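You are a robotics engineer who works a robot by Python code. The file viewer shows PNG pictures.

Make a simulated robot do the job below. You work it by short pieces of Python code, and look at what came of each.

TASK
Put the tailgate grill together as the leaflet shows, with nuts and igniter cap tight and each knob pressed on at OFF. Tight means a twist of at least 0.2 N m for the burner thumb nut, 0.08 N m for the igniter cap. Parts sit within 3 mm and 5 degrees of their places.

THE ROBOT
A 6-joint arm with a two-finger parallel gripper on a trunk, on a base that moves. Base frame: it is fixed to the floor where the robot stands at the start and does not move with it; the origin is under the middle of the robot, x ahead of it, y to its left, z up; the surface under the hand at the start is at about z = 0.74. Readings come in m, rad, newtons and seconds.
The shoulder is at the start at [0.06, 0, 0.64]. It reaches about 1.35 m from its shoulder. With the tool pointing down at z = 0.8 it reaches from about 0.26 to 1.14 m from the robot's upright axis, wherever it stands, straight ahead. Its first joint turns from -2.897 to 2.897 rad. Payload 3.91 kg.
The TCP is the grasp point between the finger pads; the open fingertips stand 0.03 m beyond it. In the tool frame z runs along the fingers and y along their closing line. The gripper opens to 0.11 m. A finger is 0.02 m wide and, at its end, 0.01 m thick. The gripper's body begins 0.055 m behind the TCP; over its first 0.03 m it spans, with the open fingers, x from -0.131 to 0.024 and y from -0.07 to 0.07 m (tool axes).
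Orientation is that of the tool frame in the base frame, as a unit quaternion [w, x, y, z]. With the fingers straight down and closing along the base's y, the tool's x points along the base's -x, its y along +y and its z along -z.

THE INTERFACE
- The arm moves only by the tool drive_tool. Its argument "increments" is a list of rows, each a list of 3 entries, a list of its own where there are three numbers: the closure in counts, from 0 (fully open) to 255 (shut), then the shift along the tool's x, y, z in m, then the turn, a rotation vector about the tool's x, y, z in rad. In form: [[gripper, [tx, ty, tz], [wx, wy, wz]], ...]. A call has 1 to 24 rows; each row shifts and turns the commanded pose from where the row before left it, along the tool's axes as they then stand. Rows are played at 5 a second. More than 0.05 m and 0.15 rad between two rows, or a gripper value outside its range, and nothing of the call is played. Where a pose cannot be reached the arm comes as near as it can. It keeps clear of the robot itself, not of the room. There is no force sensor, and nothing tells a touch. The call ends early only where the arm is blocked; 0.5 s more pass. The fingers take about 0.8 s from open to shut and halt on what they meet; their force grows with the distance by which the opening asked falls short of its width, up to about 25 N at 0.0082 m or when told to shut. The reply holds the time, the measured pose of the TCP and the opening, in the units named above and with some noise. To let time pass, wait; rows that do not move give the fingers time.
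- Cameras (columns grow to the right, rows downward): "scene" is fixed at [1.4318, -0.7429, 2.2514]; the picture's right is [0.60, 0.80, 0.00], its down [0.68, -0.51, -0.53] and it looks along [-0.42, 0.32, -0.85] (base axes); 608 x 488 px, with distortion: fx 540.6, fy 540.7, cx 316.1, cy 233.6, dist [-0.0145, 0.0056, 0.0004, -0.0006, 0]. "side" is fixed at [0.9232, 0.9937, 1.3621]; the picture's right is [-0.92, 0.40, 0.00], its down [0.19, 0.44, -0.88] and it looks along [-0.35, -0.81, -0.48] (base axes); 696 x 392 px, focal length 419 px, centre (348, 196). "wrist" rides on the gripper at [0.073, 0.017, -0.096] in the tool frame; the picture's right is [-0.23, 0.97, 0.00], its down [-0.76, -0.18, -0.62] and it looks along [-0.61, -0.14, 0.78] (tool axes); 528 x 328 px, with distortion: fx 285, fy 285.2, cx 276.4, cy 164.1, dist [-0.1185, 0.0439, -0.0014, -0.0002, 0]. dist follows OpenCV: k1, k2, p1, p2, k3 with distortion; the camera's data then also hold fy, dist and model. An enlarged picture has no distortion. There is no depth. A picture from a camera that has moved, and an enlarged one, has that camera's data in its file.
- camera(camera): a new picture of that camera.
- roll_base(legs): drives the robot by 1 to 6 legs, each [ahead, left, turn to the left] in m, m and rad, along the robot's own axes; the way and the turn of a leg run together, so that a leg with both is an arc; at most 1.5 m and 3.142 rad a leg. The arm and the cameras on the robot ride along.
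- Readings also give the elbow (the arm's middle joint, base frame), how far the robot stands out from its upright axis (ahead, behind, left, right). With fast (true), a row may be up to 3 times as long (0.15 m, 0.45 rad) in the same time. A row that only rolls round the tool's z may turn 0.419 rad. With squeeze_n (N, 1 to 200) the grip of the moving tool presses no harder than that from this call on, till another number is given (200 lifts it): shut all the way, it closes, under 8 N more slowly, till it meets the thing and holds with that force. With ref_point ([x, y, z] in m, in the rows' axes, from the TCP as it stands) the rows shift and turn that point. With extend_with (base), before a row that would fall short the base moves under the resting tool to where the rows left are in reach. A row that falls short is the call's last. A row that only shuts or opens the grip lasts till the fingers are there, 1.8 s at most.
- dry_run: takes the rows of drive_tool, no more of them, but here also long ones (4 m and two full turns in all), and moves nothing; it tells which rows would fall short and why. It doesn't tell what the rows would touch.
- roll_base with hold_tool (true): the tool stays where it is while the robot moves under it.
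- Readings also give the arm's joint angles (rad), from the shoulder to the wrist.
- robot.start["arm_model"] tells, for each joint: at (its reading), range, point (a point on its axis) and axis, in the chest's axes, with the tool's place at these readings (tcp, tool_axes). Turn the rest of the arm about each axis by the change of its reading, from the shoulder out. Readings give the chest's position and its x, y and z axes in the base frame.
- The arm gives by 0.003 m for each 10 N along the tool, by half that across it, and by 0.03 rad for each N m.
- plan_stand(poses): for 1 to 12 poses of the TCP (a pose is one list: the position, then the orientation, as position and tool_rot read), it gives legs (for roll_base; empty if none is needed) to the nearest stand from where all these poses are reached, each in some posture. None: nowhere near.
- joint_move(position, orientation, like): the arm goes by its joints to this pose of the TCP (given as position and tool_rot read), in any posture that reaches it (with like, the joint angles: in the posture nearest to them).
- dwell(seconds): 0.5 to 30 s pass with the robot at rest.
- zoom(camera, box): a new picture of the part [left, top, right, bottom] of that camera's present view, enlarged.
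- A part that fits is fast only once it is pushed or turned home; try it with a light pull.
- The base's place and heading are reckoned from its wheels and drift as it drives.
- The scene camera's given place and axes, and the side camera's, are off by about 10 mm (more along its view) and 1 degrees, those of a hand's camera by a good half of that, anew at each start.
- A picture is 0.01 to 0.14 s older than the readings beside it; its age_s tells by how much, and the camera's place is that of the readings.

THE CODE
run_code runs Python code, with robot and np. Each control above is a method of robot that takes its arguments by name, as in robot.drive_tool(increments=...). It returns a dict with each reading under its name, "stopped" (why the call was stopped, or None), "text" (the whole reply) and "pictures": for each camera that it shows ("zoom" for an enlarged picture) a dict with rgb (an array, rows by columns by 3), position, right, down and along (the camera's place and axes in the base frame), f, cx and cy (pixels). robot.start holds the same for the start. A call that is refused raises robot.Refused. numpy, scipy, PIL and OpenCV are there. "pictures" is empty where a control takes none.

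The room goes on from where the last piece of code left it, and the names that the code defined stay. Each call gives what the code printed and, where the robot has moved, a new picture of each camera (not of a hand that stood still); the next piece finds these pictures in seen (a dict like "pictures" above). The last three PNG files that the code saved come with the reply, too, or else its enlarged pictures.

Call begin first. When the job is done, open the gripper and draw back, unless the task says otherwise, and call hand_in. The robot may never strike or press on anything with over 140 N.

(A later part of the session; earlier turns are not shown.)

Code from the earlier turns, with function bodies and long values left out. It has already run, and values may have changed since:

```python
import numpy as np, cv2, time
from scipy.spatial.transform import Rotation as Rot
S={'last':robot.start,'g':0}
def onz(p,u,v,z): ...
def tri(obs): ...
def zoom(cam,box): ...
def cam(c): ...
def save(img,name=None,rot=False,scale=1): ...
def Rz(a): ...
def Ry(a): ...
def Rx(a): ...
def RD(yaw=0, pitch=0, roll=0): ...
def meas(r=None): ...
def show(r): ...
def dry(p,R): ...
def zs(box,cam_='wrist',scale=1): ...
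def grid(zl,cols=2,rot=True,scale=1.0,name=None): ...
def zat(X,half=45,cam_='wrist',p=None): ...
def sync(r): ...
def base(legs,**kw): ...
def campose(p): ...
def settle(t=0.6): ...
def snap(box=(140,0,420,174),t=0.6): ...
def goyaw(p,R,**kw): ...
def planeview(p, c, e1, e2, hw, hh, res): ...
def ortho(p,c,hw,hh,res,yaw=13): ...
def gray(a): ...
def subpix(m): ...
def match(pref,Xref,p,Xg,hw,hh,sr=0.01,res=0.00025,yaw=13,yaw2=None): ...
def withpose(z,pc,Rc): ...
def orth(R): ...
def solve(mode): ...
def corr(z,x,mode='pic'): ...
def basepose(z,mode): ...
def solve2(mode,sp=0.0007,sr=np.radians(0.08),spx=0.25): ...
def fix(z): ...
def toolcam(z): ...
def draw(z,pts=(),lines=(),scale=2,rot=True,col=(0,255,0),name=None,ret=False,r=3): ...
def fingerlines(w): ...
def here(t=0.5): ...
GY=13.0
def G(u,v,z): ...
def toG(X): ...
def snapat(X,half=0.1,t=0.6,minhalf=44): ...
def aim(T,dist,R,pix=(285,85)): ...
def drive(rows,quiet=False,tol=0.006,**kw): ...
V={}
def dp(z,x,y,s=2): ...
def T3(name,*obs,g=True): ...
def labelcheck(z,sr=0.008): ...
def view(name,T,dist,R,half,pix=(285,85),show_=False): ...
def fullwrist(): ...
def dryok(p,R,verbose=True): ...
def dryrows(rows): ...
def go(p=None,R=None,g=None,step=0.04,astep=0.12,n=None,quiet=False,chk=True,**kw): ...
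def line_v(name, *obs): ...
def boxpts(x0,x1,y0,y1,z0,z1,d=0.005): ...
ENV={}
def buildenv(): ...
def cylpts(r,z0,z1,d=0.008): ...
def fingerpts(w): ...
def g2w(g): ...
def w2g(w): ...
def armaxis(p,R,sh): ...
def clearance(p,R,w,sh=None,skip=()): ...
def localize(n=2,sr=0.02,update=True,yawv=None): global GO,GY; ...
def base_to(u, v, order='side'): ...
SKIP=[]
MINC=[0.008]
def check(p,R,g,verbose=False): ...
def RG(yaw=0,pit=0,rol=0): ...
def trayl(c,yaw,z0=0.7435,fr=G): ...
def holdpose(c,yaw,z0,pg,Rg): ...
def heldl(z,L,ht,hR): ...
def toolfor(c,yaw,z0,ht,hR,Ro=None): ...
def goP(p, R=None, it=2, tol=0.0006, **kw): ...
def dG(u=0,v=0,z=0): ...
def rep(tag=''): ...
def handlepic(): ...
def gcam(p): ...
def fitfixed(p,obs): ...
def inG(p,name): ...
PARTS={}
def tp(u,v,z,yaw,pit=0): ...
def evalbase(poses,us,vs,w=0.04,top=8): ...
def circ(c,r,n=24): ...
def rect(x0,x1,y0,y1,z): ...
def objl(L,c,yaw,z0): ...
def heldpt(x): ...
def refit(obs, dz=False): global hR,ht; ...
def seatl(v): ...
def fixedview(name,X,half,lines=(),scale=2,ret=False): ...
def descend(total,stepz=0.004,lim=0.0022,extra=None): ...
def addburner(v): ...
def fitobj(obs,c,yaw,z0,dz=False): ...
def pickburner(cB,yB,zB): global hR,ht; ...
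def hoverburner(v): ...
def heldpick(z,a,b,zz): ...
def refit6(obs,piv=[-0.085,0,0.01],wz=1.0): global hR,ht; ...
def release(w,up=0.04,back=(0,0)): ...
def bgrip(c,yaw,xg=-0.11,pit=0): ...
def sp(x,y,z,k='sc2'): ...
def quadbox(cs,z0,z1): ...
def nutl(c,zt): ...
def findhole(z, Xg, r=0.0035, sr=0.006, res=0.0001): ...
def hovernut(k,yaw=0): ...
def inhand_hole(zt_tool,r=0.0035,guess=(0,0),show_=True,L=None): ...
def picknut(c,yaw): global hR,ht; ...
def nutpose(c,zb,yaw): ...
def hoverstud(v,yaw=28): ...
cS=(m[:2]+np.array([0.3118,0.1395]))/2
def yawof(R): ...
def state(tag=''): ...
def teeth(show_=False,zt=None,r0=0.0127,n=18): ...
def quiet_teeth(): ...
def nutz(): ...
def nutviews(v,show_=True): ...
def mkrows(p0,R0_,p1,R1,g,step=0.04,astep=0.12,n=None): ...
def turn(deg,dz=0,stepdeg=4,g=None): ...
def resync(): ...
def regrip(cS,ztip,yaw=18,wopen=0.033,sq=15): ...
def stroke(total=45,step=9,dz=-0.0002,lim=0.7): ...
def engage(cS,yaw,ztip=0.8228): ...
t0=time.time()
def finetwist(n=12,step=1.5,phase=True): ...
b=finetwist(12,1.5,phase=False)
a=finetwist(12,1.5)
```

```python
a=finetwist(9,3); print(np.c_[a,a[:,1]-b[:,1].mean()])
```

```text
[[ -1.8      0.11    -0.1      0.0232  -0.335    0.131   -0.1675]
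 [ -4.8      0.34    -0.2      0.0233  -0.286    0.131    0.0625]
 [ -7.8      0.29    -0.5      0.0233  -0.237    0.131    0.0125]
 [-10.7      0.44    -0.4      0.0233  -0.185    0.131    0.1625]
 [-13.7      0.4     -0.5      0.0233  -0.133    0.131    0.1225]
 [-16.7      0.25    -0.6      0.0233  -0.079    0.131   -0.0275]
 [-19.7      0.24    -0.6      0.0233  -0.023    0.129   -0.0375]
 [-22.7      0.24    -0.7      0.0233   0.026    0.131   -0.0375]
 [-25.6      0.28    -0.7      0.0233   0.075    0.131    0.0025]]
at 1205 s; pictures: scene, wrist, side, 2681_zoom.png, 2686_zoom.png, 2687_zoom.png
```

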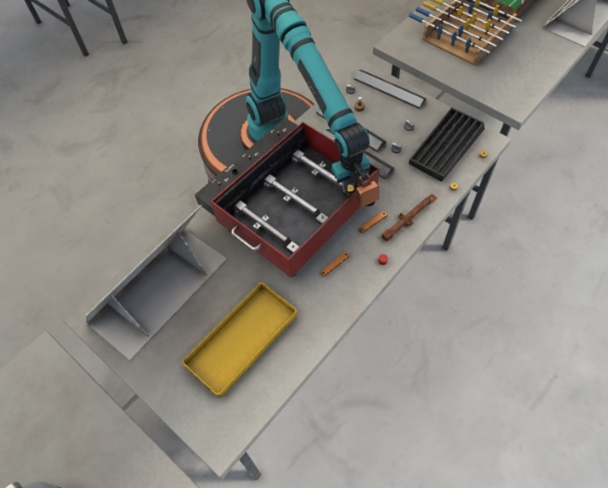

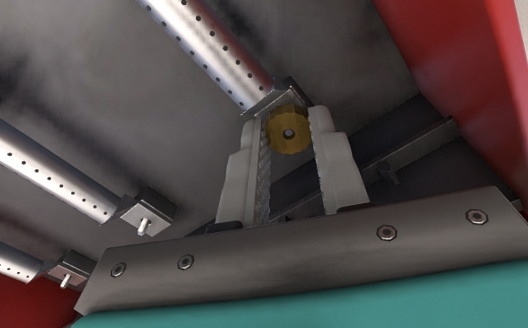

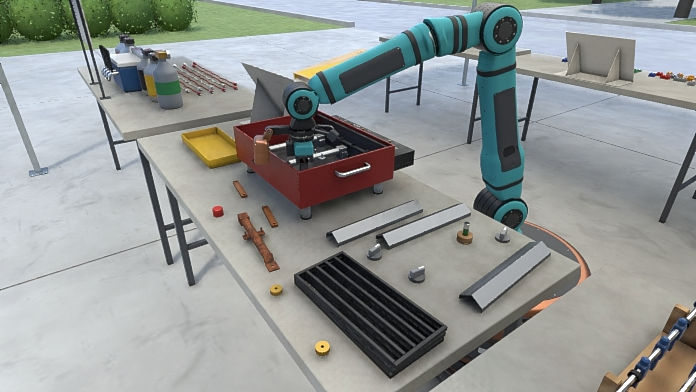

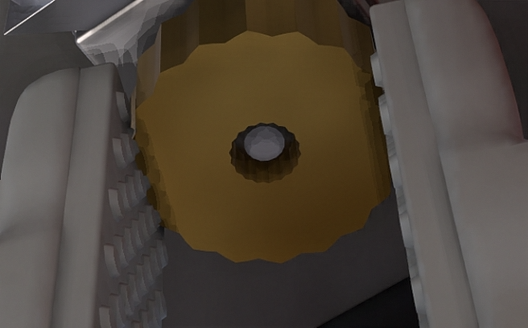

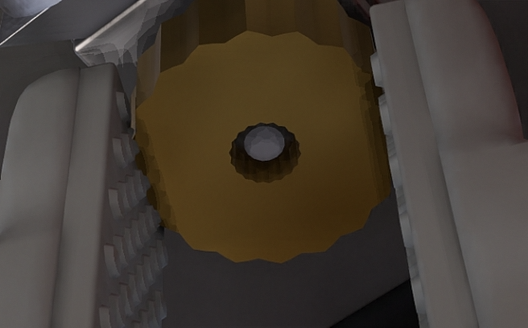

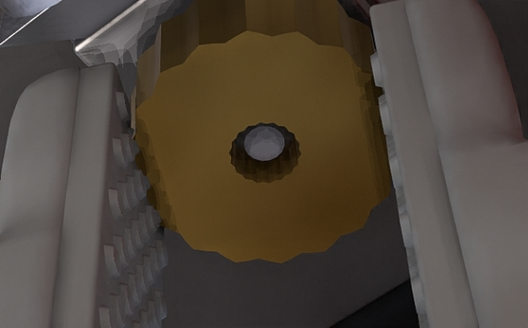

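```python
def hardstroke(cS,yaw=21,n=9,step=5,ztip=0.822):
    regrip(cS,ztip,yaw=yaw,sq=200); w0=S['last']['gripper_width']
    a=finetwist(n,step); print('w0',w0,'lag',a[:,1],'slip',a[:,2],'w',a[:,3]*1000); return a
for k in range(3):
    a=hardstroke(cS)
    if a[-1,2]<-12: break
teeth(True)
```

```text
w0 0.0235 lag [0.54 0.39 0.39 0.15 0.44 0.55 0.28 0.3  0.31] slip [ -1.   -1.2  -1.6  -4.3  -7.8 -11.5 -15.8 -20.3 -25. ] w [23.6 23.6 23.6 23.9 24.1 24.4 25.  25.1 25.1]
in hand [ 0.8542  0.7277 22.    ] 0.75
   tooth phase in tool 6.2 amp 1.0
at 1226 s; pictures: scene, wrist, side, im117.png
```

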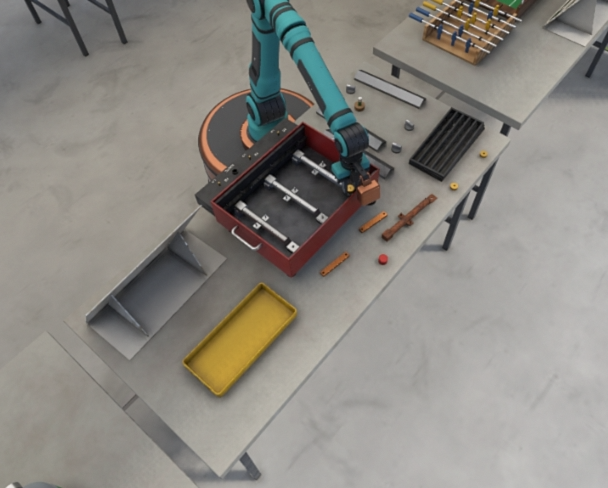

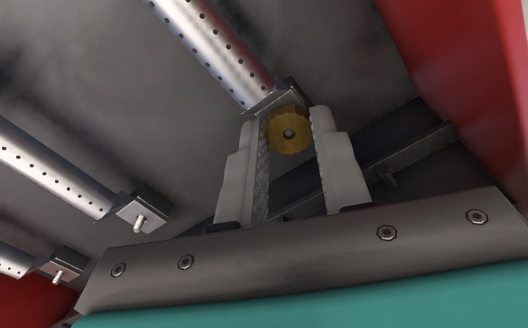

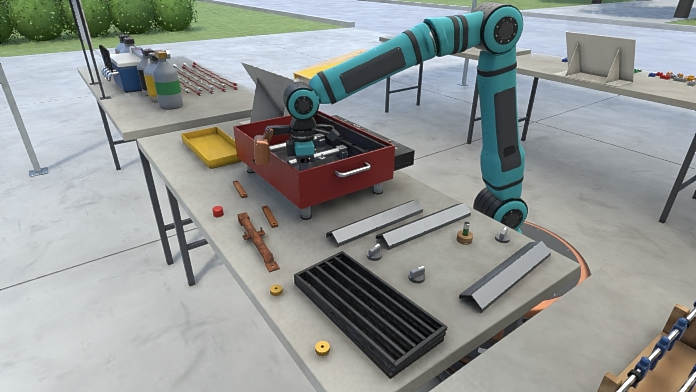

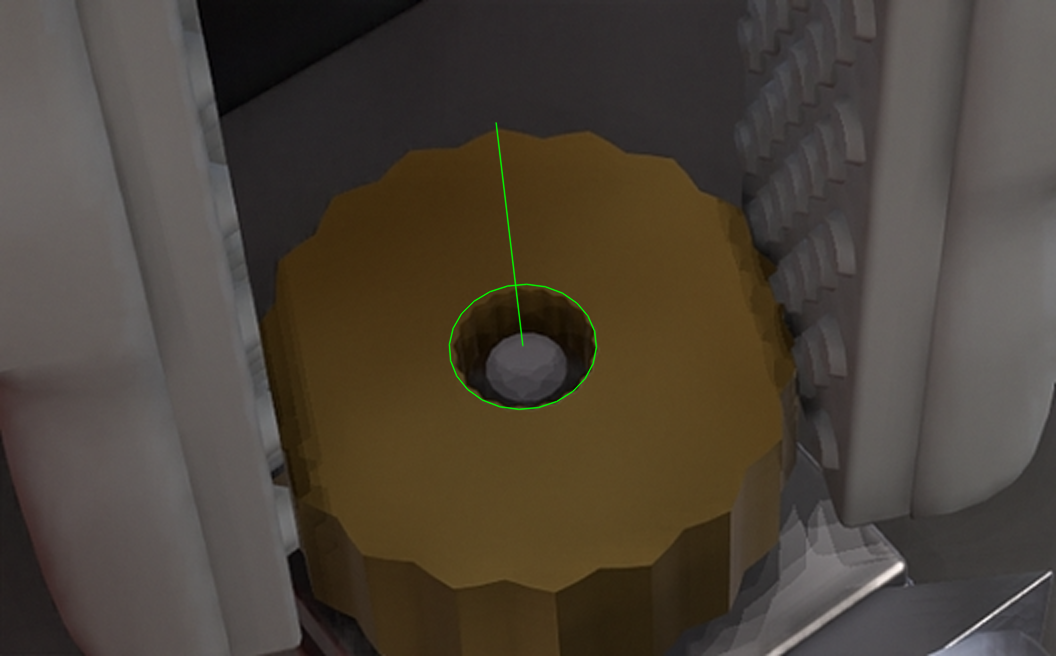

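```python
def feat(X,half=0.02):
    return snapat(X,half,t=0)
def shiftpx(za,zb,X,hw=0.012):
    # apparent shift of a fixed feature between two pictures, both taken as if from pose a
    zb2=withpose(zb,*campose(za))
    Xm,uv,sc=match(za,X,zb2,X,hw,hw,sr=0.004,res=0.0001,yaw=GY); return (Xm-X)@Rz(GY),sc
def windtest(pts,wind=16,yaw=0,sq=200):
    regrip(cS,0.822,yaw=yaw,sq=sq); ph0=quiet_teeth()
    turn(wind,stepdeg=2); ra=settle(0.7); A=[feat(X) for X in pts]; pa,Ra=A[0]['TP'],A[0]['TR']; ph1=quiet_teeth()
    go(g=w2g(0.033),quiet=True,chk=False); rb=settle(0.8); B=[feat(X) for X in pts]; pb,Rb=B[0]['TP'],B[0]['TR']
    d=np.array([shiftpx(a,b,X)[0] for a,b,X in zip(A,B,pts)]); P=toG(np.array(pts))[:,:2]; P=P-P.mean(0); dd=d[:,:2]-d[:,:2].mean(0)
    rot=np.degrees((P[:,0]*dd[:,1]-P[:,1]*dd[:,0]).sum()/(P**2).sum())
    print('slip',round((ph1-ph0+14)%20-14,1),'w',ra['gripper_width'],'spring-back by pictures %.3f deg'%rot,'by readings %.3f'%np.degrees(Rot.from_matrix(Ra@Rb.T).as_rotvec())[2],'j7',ra['joint angles'][6],rb['joint angles'][6],'shifts',(d*1000).round(2).tolist())
pts=[G(0.312,0,0.8147),G(0.265,0.14,0.83),G(0.25,0.0,0.83)]
for i in range(2): windtest(pts,wind=12,yaw=[0,0][i])
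```

```text
slip -7.3 w 0.0243 spring-back by pictures 0.174 deg by readings 0.002 j7 -0.157 -0.157 shifts [[0.04, -0.74, 0.0], [-0.61, -0.16, 0.0], [-0.11, -0.67, 0.0]]
slip -8.9 w 0.0238 spring-back by pictures 0.050 deg by readings -0.055 j7 -0.157 -0.155 shifts [[-0.49, 0.47, 0.0], [-0.47, -0.13, 0.0], [-0.24, 0.58, 0.0]]
at 1242 s; pictures: scene, wrist, side, 2795_zoom.png, 2796_zoom.png, 2797_zoom.png
```

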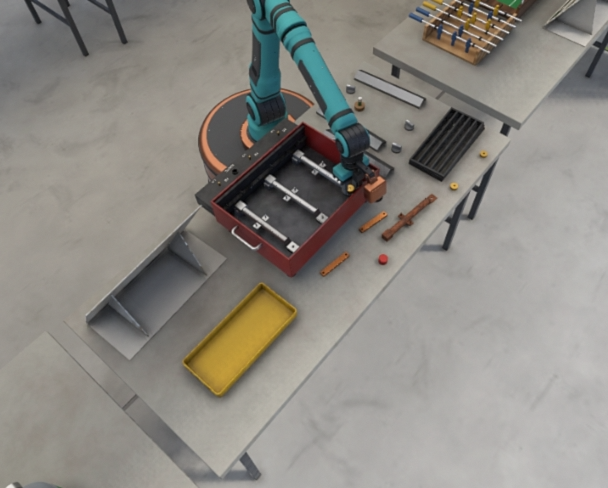

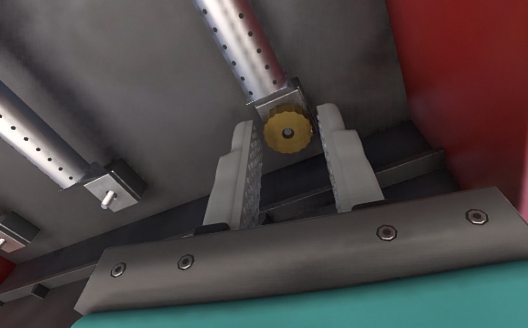

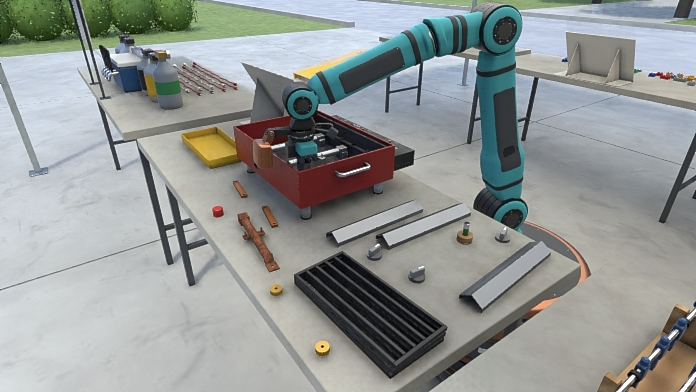

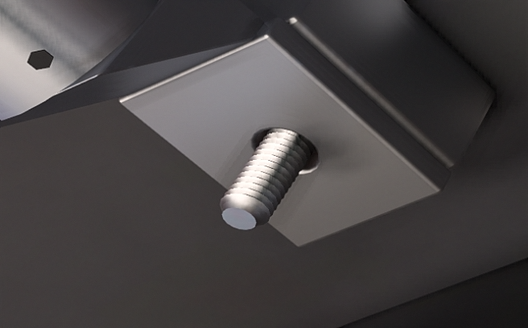

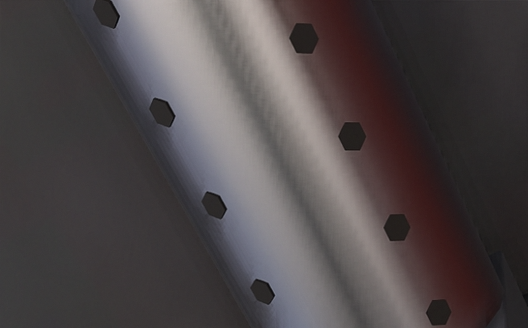

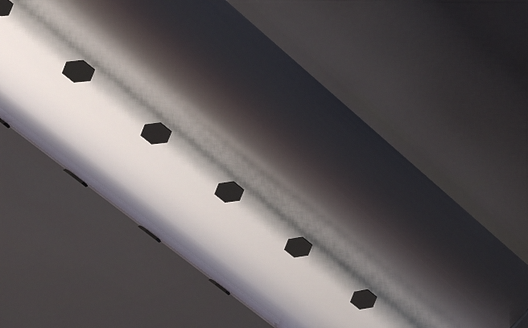

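```python
def nutangle():
    p,R=here(); ph=quiet_teeth(); return (yawof(R)-ph)%20
def finaltwist(cS,yaws=(10,10,10),wind=24,ztip=0.821):
    for y in yaws:
        go(g=w2g(0.033),quiet=True,chk=False); settle(0.5); turn(yawof(S['R'])-y,stepdeg=10); a0=nutangle()
        regrip(cS,ztip,yaw=y,sq=200); w0=S['last']['gripper_width']; ws=[]
        for i in range(4): turn(wind/4,stepdeg=2); ws.append(S['last']['gripper_width'])
        go(g=w2g(0.033),quiet=True,chk=False); settle(0.5); a1=nutangle()
        print('yaw',y,'w0',w0,ws,'nut advanced %.1f deg'%((a0-a1+4)%20-4))
finaltwist(cS,yaws=(-2,-4,-5))
```

```text
yaw -2 w0 0.0235 [0.0232, 0.0238, 0.0244, 0.0249] nut advanced 4.0 deg
yaw -4 w0 0.0236 [0.0234, 0.0236, 0.0242, 0.0247] nut advanced 3.3 deg
yaw -5 w0 0.0241 [0.0237, 0.0237, 0.024, 0.0247] nut advanced 3.1 deg
at 1276 s; pictures: scene, wrist, side, 2855_zoom.png, 2871_zoom.png, 2872_zoom.png
```

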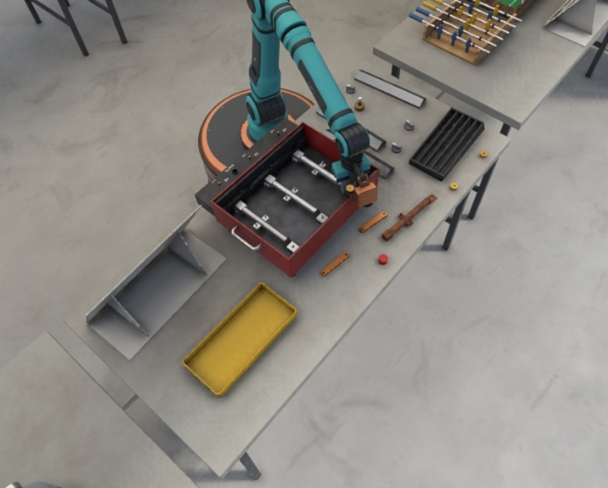

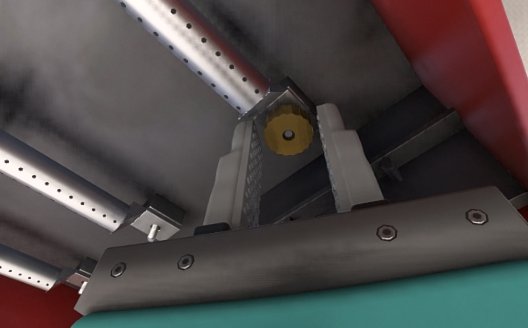

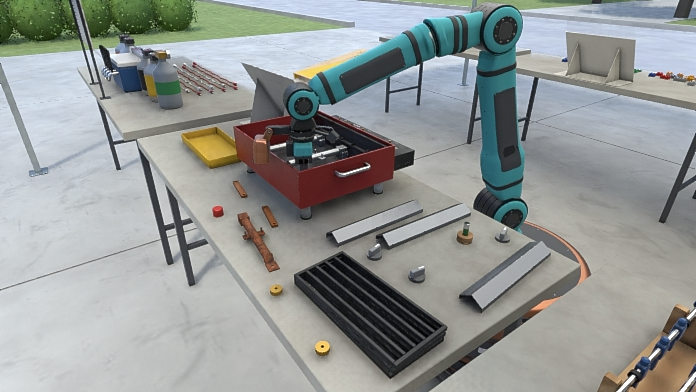

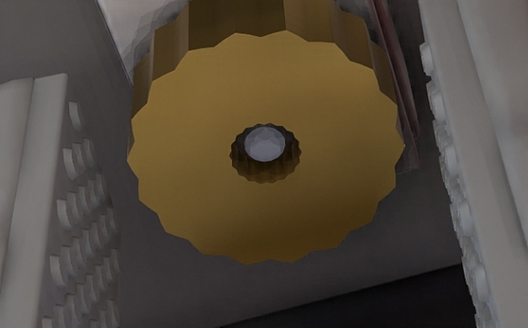

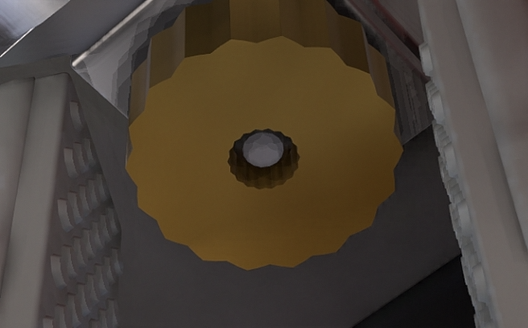

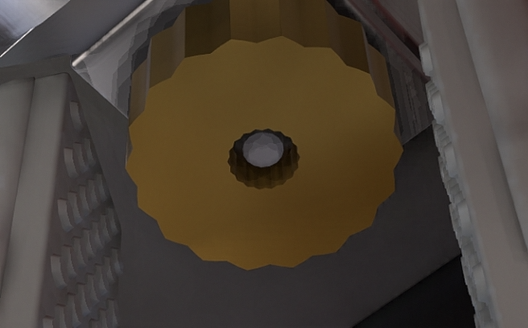

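```python
state('start')
go(S['p']+dG(0,0,0.03),step=0.01,quiet=True,chk=False)
go(S['p']+dG(0,0,0.12),step=0.04,quiet=True,chk=False)
SKIP[:]=[]; MINC[0]=0.006
for yaw in (0,20,-20,45):
    c=PARTS['nut2']; p,R=tp(c[0],c[1],0.7475,yaw); print(yaw,clearance(p,R,0.04)[:4])
print(list(ENV.keys()))
```

```text
start yaw -29.1 tip [0.3111 0.1392 0.8214] lag [ 0.2  0.3 -0.2] rot [-0.26 -0.15 -0.01] w 0.0324 j7 0.148
0 [(0.006, 'fingers', 'table'), (0.0368, 'fingers', 'grates'), (0.0552, 'fingers', 'rusty'), (0.0565, 'body', 'grates')]
20 [(0.0059, 'fingers', 'table'), (0.0264, 'fingers', 'grates'), (0.0536, 'body', 'grates'), (0.0576, 'fingers', 'rusty')]
-20 [(0.0059, 'fingers', 'table'), (0.03, 'fingers', 'grates'), (0.0551, 'body', 'grates'), (0.0566, 'fingers', 'rusty')]
45 [(0.006, 'fingers', 'table'), (0.0157, 'fingers', 'grates'), (0.0535, 'body', 'grates'), (0.0594, 'upper', 'table')]
['table', 'walls', 'ledges', 'floor', 'panel', 'stems', 'handles', 'studs', 'leaflet', 'yellow', 'table2', 'burner14', 'burner0', 'burner-14', 'grates', 'tent1', 'tent2', 'tent3', 'knob1', 'knob2', 'knob3', 'batt', 'rusty']
at 1278 s; pictures: scene, wrist, side
```

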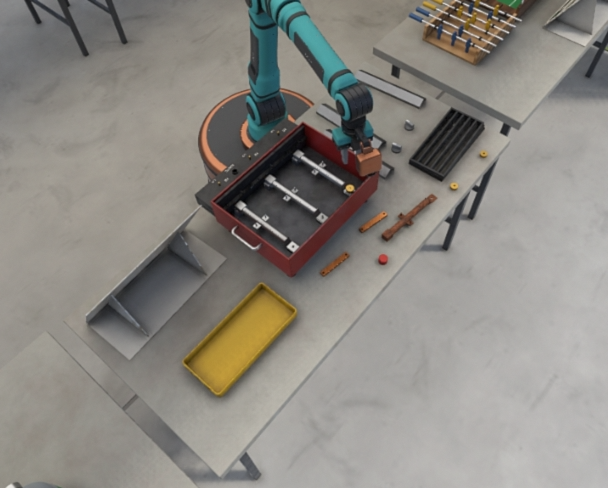

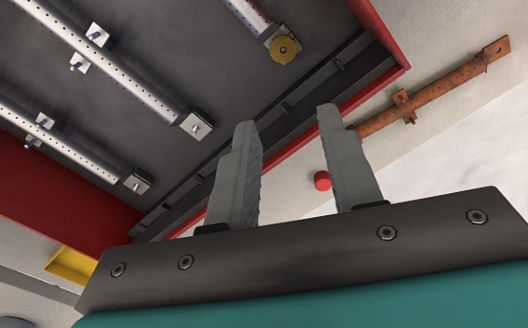

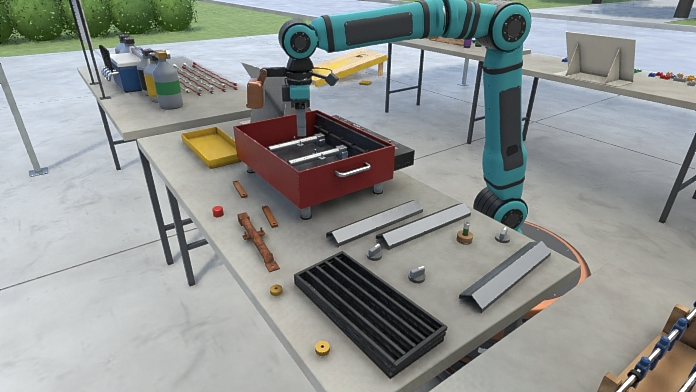

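```python
MINC[0]=0.004
c=hovernut('nut2',0)
```

```text
[(0.006, 'fingers', 'table'), (0.0368, 'fingers', 'grates'), (0.0552, 'fingers', 'rusty'), (0.0565, 'body', 'grates')]
nut at [0.5481 0.4216 0.7552] 0.9325903058052063
at 1284 s; pictures: scene, wrist, side, im118.png
```

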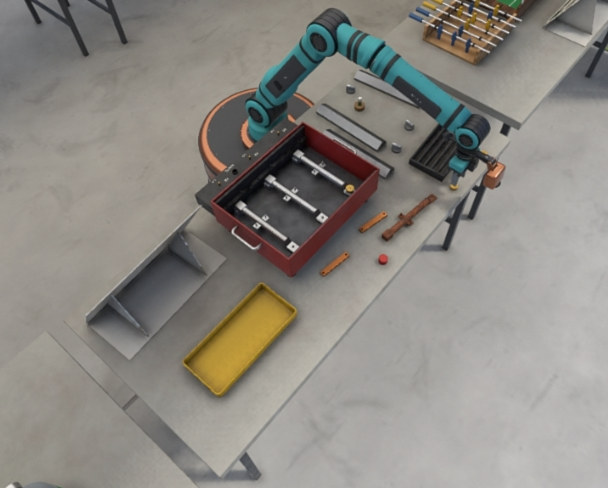

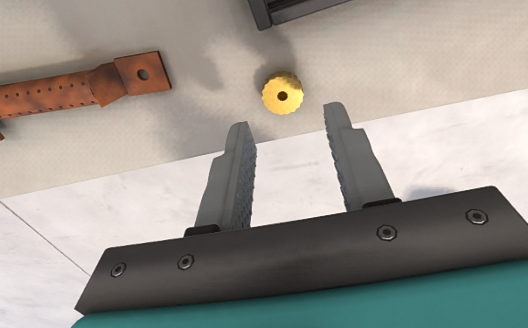

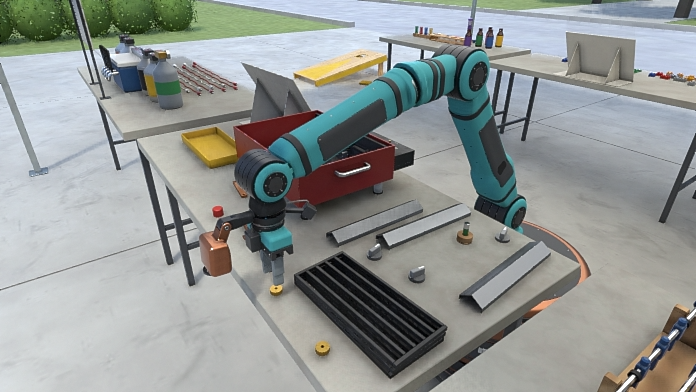

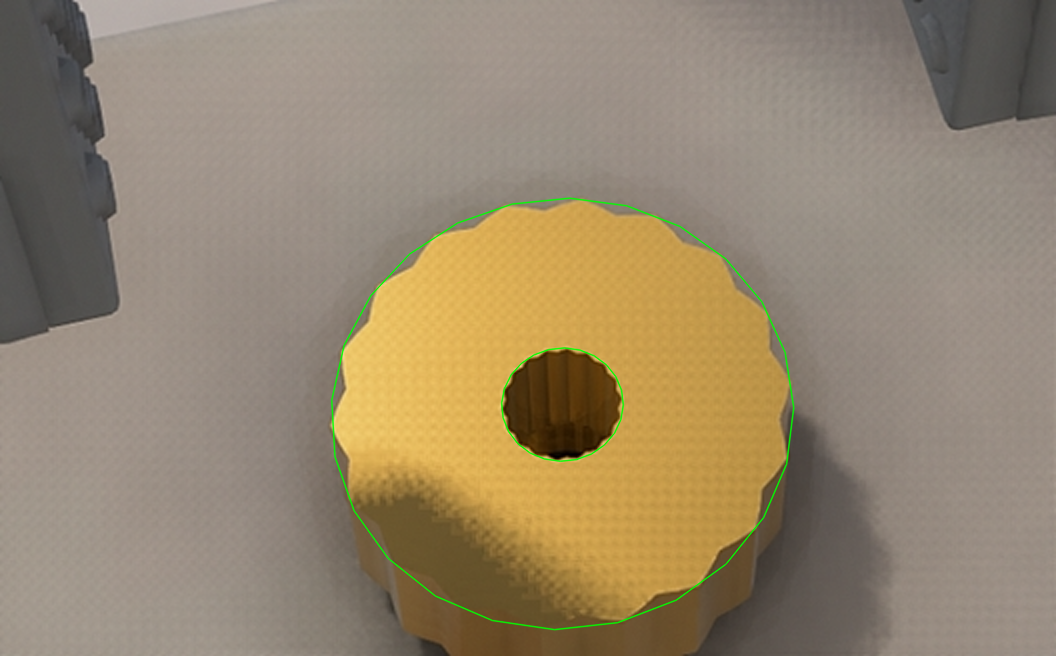

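```python
picknut(c,0); print(S['last']['gripper_width'])
hoverstud(0.0,20)
```

```text
at G [0.5477 0.4218 0.7764] err mm [-0.5  0.3 -0.8] rot [ 0.06 -0.32 -0.31]
t 1290.2 p [0.7793 0.3241 0.7764] err [ 0.9317  0.6006 -0.0212] rot err deg [ 0.13 -0.11  0.28] w 0.025 stop None
gripped G [0.5481 0.421  0.777 ] lag mm [ 0.8 -0.9  0.5] rot [-0.11 -0.23  0.1 ] w 0.025
in hand [-0.4234  0.3857 21.7557] 0.87
ht [-0.3729  0.4131 35.3556] tilt [-0.0037 -0.002  -1.    ]
0.025
  clr (0.0177, 'fingers', 'ledges', 1.0)
at 1301 s; pictures: scene, wrist, side, im119.png, im120.png
```

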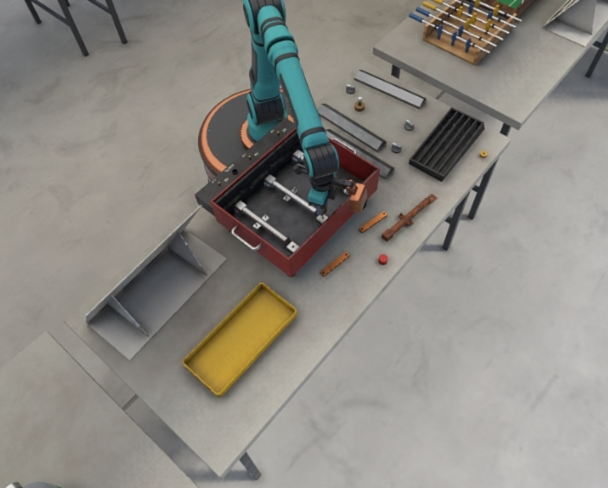

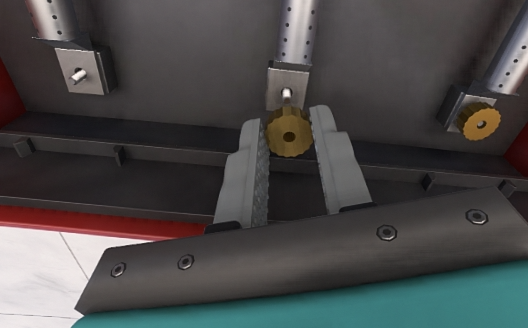

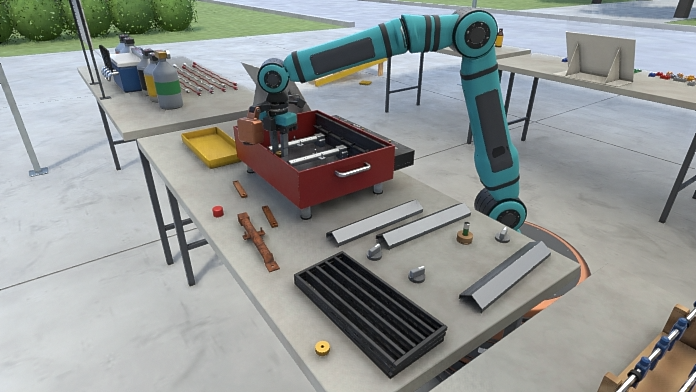

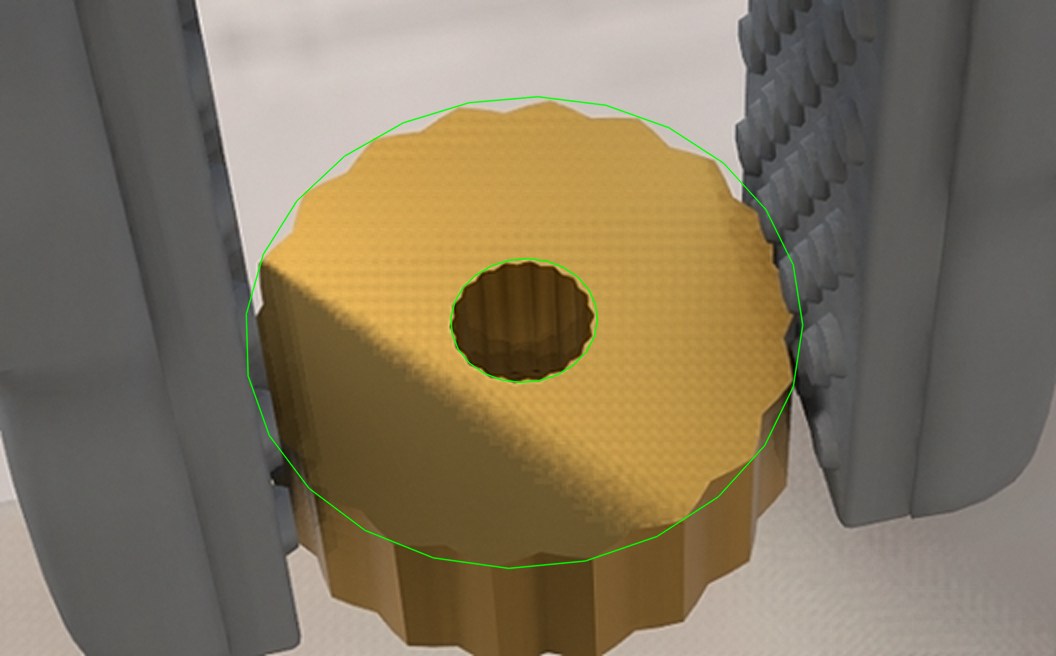

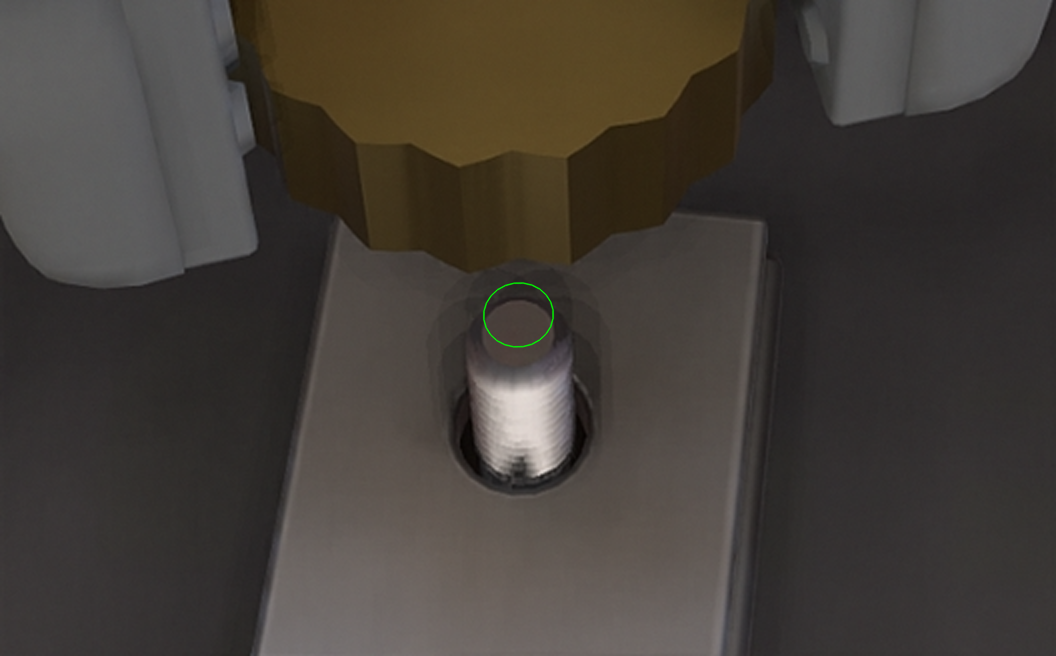

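```python
m=toG(onz(*dp(V['st'],518,331),0.827)); print(m)
cS=(m[:2]*0.6+0.4*np.array([0.3118,-0.0005])); print(cS)
SKIP[:]=[('fingers','studs')]; MINC[0]=0.001
goP(*nutpose(cS,0.830,20),step=0.008,it=4)
descend(0.012,0.002,lim=0.0018); state()
p,R=here(); save(snapat(G(cS[0],cS[1],0.825),0.025),rot=True,scale=2)
```

```text
[ 0.3108 -0.0006  0.827 ]
[ 0.3112 -0.0006]
  clr (0.0101, 'fingers', 'burner0', 1.0)
at G [ 0.3097 -0.0005  0.8656] err mm [-1.3  0.6  0.2] rot [ 0.01 -0.1   0.01]
  obj [ 0.3109 -0.0001  0.8286] lag [0.6 0.2 0.4] rot [-0.04 -0.1   0.03]
  obj [ 0.3113 -0.0006  0.8257] lag [ 1.  -0.3 -0.6] rot [-0.02 -0.07 -0.  ]
  obj [0.3117 0.0002 0.8238] lag [ 1.3  0.5 -0.4] rot [-0.05 -0.08  0.  ]
  obj [ 0.3105 -0.0002  0.8212] lag [ 0.1  0.1 -1. ] rot [-0.01 -0.13  0.08]
  obj [ 0.3112 -0.0008  0.8196] lag [ 0.9 -0.4 -0.7] rot [-0.14 -0.11  0.07]
  obj [ 0.3112 -0.0008  0.8196] lag [ 0.9 -0.4  1.3] rot [-0.13 -0.07  0.06]
 yaw 20.1 tip [ 0.3111 -0.0012  0.8249] lag [ 1.  -0.4  1.3] rot [-0.05 -0.06  0.05] w 0.0244 j7 -0.892
at 1315 s; pictures: scene, wrist, side, im121.png
```

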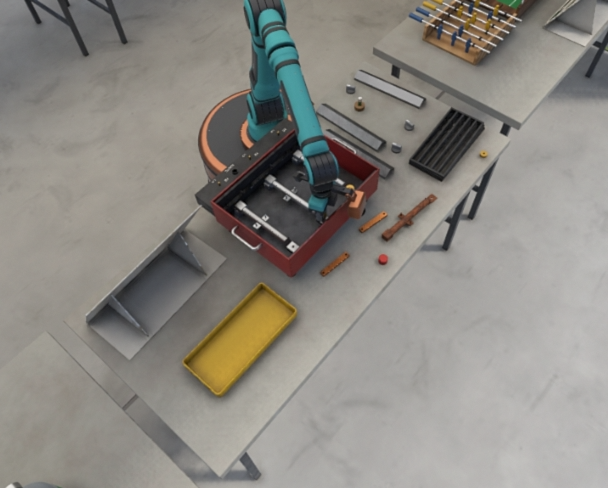

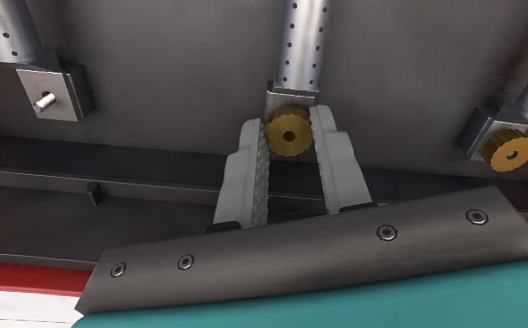

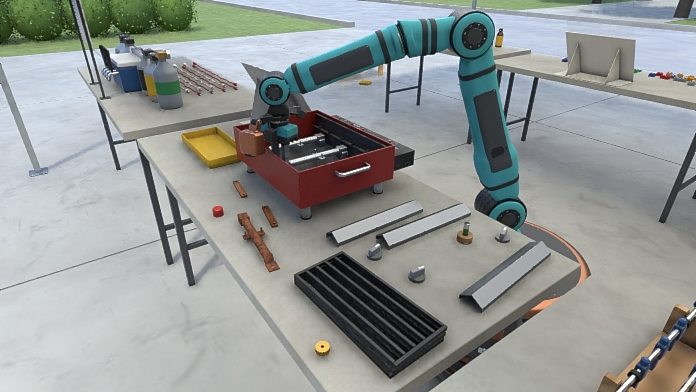

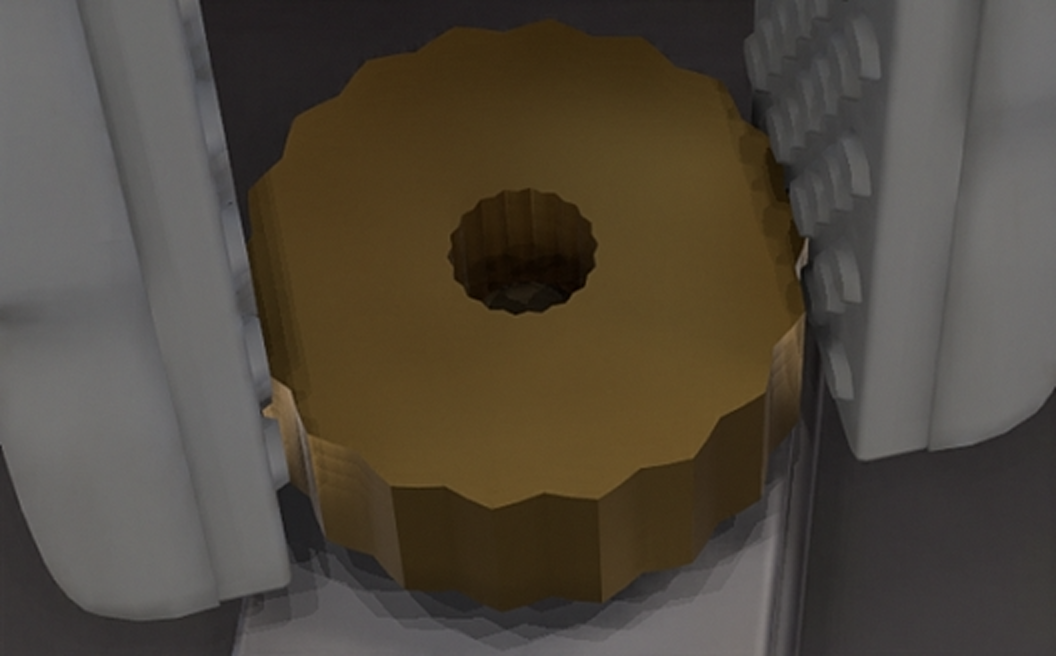

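```python
import time
t0=time.time()
turn(46.5,dz=-0.0002,stepdeg=4); state('first')
def faststrokes(n,ztip,sq=15,yaw=18.5):
    for i in range(n):
        regrip(cS,ztip,yaw=yaw,sq=sq); w0=S['last']['gripper_width']
        turn(45,dz=-0.0002,stepdeg=7.5); p,R=here(); e=np.degrees(Rot.from_matrix(R@S['R'].T).as_rotvec())[2]
        w1=S['last']['gripper_width']
        print(i,'w',w0,w1,'rot lag %.2f'%e,'tip',toG(p+R[:,2]*0.03),'lag',((p-S['p'])@Rz(GY)*1000).round(1))
faststrokes(3,0.8240)
print(time.time()-t0)
go(g=w2g(0.033),quiet=True,chk=False); save(snapat(G(cS[0],cS[1],0.825),0.025),rot=True,scale=2)
```

```text
first yaw -26.6 tip [ 0.3104 -0.001   0.8246] lag [ 0.4 -0.2  1.2] rot [ 0.05 -0.   -0.12] w 0.0244 j7 -0.079
0 w 0.025 0.025 rot lag -0.18 tip [ 0.3118 -0.0001  0.8232] lag [ 1.5  1.  -1.1]
1 w 0.0251 0.025 rot lag -0.05 tip [ 0.311  -0.0004  0.8247] lag [0.7 0.2 0.5]
2 w 0.0252 0.0252 rot lag 0.03 tip [ 0.3108 -0.0003  0.8236] lag [ 0.7  0.9 -0.4]
31.441746473312378
at 1343 s; pictures: scene, wrist, side, im122.png
```

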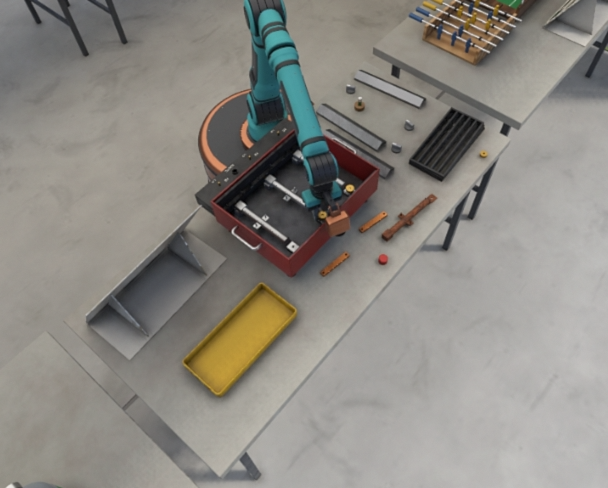

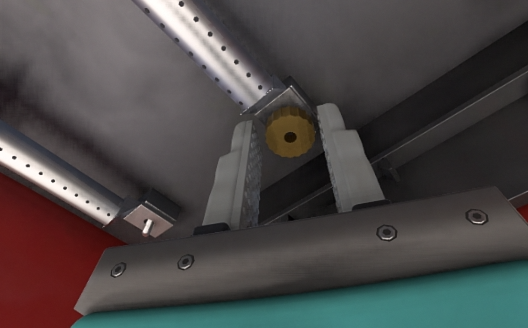

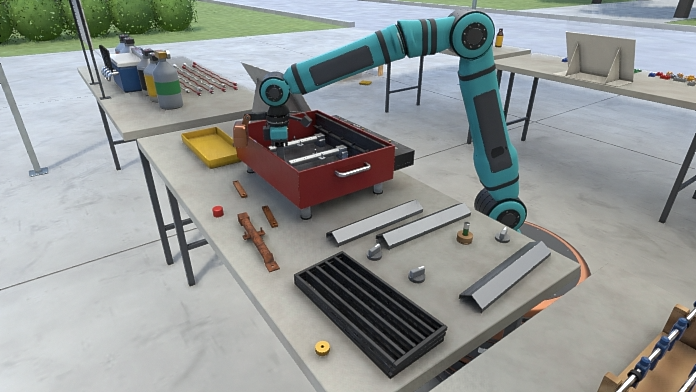

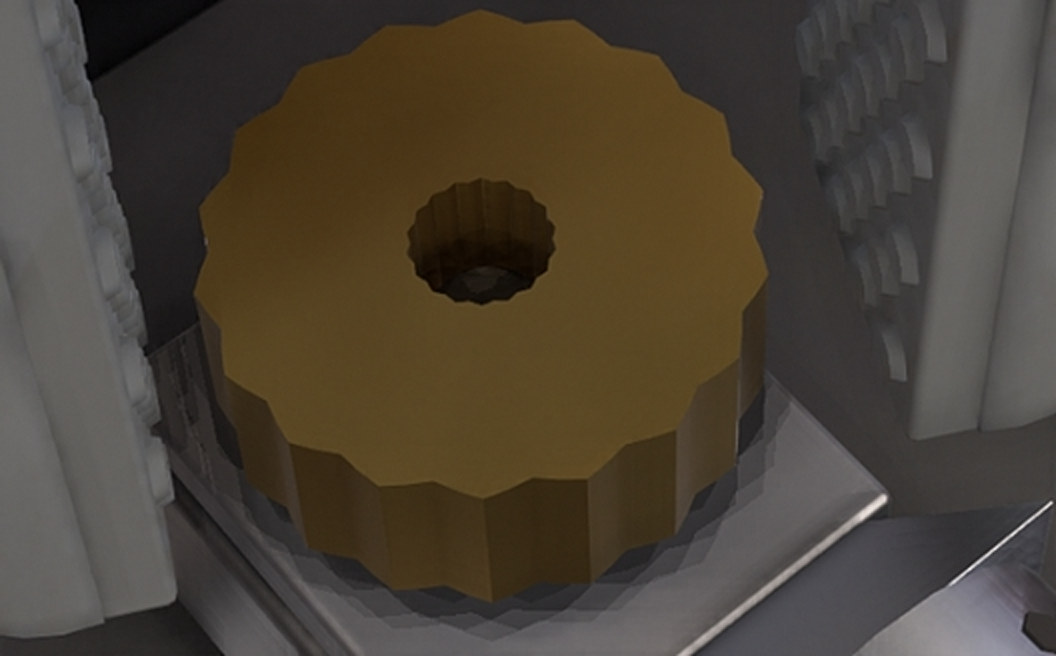

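```python
t0=time.time()
faststrokes(10,0.8232); faststrokes(10,0.8226)
print(time.time()-t0)
go(g=w2g(0.033),quiet=True,chk=False); save(snapat(G(cS[0],cS[1],0.825),0.025),rot=True,scale=2)
```

```text
0 w 0.0253 0.0253 rot lag -0.07 tip [ 0.311  -0.0006  0.8234] lag [ 0.9  0.6 -0.4]
1 w 0.025 0.025 rot lag -0.28 tip [ 0.3114 -0.0006  0.8222] lag [ 0.8  0.9 -1. ]
2 w 0.0253 0.0253 rot lag -0.06 tip [0.3113 0.0002 0.8226] lag [ 0.6  1.7 -0.4]
3 w 0.0252 0.0252 rot lag -0.34 tip [ 0.31   -0.0004  0.8223] lag [-0.5  0.9 -0.5]
4 w 0.0254 0.0254 rot lag -0.07 tip [ 0.3112 -0.0001  0.822 ] lag [ 0.5  1.3 -0.6]
5 w 0.0253 0.0253 rot lag -0.24 tip [ 0.3114 -0.001   0.8223] lag [ 0.9  0.  -1. ]
6 w 0.0251 0.0251 rot lag -0.02 tip [ 0.3114 -0.0004  0.8233] lag [ 0.5  1.  -0.2]
7 w 0.0249 0.0249 rot lag 0.15 tip [ 0.312  -0.0009  0.823 ] lag [ 1.2  0.5 -0.3]
8 w 0.0249 0.0249 rot lag -0.19 tip [ 0.3116 -0.001   0.8231] lag [ 0.6 -0.1 -0.3]
9 w 0.025 0.025 rot lag -0.05 tip [ 0.3116 -0.0005  0.8225] lag [ 0.6  0.5 -0.7]
0 w 0.0252 0.0248 rot lag -0.15 tip [ 0.311  -0.0004  0.8225] lag [ 0.2  0.5 -0.5]
1 w 0.0246 0.0246 rot lag 0.15 tip [0.3112 0.0003 0.8222] lag [ 0.3  1.3 -0.6]
2 w 0.0247 0.0236 rot lag -0.05 tip [0.3113 0.0002 0.8235] lag [0.6 1.  0.1]
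3 w 0.0232 0.0232 rot lag -0.12 tip [0.3119 0.0001 0.8233] lag [ 1.4  1.2 -0.3]
4 w 0.0235 0.0235 rot lag -0.40 tip [ 0.3115 -0.0009  0.8222] lag [ 1.1  0.7 -0.6]
5 w 0.0233 0.0233 rot lag -0.19 tip [ 0.3113 -0.0005  0.8224] lag [ 0.8  0.2 -0.4]
6 w 0.0236 0.0236 rot lag 0.16 tip [ 0.3111 -0.0004  0.8226] lag [ 0.6  0.4 -0. ]
7 w 0.0234 0.0234 rot lag -0.19 tip [ 0.3121 -0.0006  0.823 ] lag [0.8 0.4 0.1]
8 w 0.0237 0.0237 rot lag -0.24 tip [ 0.3121 -0.001   0.8222] lag [ 1.2  0.  -0.9]
9 w 0.0236 0.0236 rot lag 0.07 tip [0.3106 0.0001 0.8226] lag [ 0.1  1.4 -0.3]
209.93032336235046
at 1490 s; pictures: scene, wrist, side, im123.png
```

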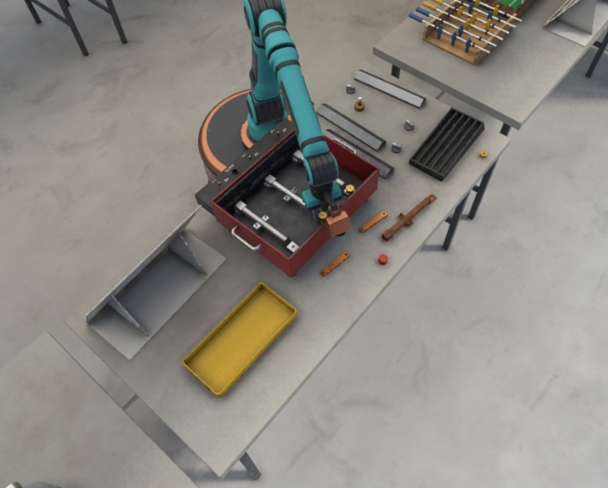

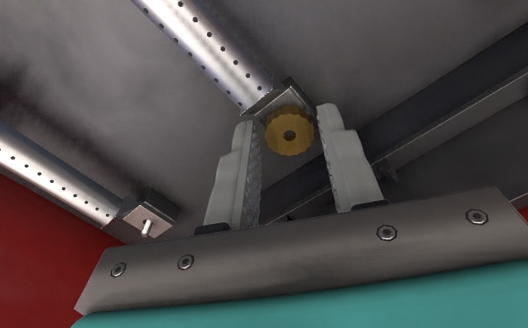

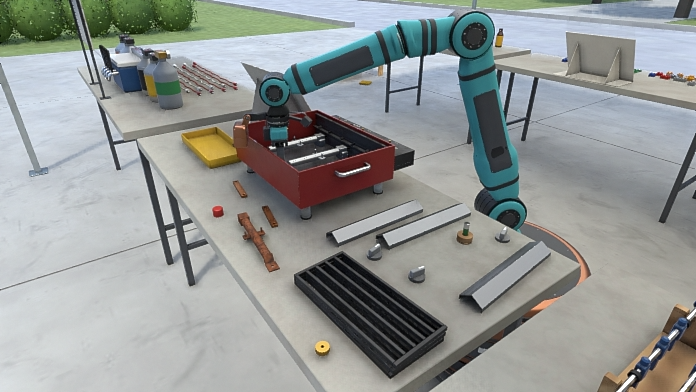

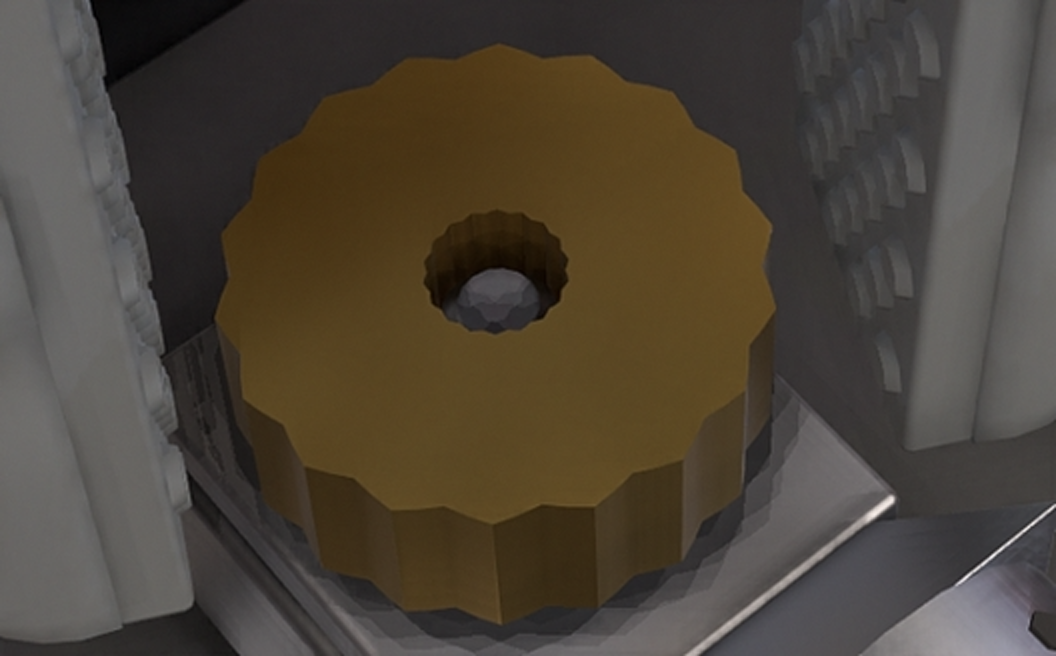

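```python
def runto(nmax,ztip=0.822,sq=15,yaw=18.5):
    for i in range(nmax):
        regrip(cS,ztip,yaw=yaw,sq=sq); w0=S['last']['gripper_width']; ws=[]
        for k in range(3):
            turn(15,dz=-0.00007,stepdeg=5); ws.append(S['last']['gripper_width'])
            if ws[-1]>w0+0.0006: print(i,'w0',w0,ws,'-> prised open'); return True
        p,R=here(); e=np.degrees(Rot.from_matrix(R@S['R'].T).as_rotvec())[2]
        print(i,'w',w0,ws,'rot lag %.2f'%e,'tip',toG(p+R[:,2]*0.03))
    return False
print(runto(16))
state(); save(snapat(G(cS[0],cS[1],0.825),0.025),rot=True,scale=2)
```

```text
0 w 0.0235 [0.0235, 0.0235, 0.0235] rot lag 0.13 tip [ 0.3113 -0.0008  0.8219]
1 w 0.0235 [0.0235, 0.0235, 0.0235] rot lag 0.19 tip [ 0.3123 -0.0007  0.8217]
2 w 0.0237 [0.0237, 0.0237, 0.0237] rot lag 0.19 tip [0.3116 0.0004 0.8203]
3 w 0.0235 [0.0235, 0.0235, 0.0235] rot lag 0.31 tip [ 0.3114 -0.0012  0.8218]
4 w 0.0236 [0.0236, 0.0236, 0.0236] rot lag 0.36 tip [ 0.3111 -0.0003  0.8209]
5 w 0.0232 [0.0232, 0.0232, 0.0232] rot lag -0.06 tip [ 0.3105 -0.0012  0.822 ]
6 w 0.0236 [0.0236, 0.0236, 0.0236] rot lag 0.25 tip [ 0.3107 -0.0004  0.8217]
7 w 0.0234 [0.0234, 0.0234, 0.0234] rot lag 0.40 tip [0.3105 0.0001 0.8207]
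8 w 0.0237 [0.0237, 0.0237, 0.0237] rot lag 0.51 tip [0.3103 0.0001 0.8207]
WARN off aim: t 1580.4 p [ 0.6547 -0.1432  0.852 ] err [ 0.3782  2.494  -0.1995] rot err deg [ 0.47 -0.23  1.04] w 0.0238 stop None
9 w 0.0236 [0.0238, 0.0238, 0.0241] rot lag 0.33 tip [ 0.3121 -0.0004  0.8216]
10 w0 0.0243 [0.0253] -> prised open
True
 yaw 4.1 tip [ 0.3109 -0.0005  0.8215] lag [ 0.7  0.8 -0.9] rot [-0.01 -0.27  0.66] w 0.0252 j7 -0.618
at 1589 s; pictures: scene, wrist, side, im124.png
```

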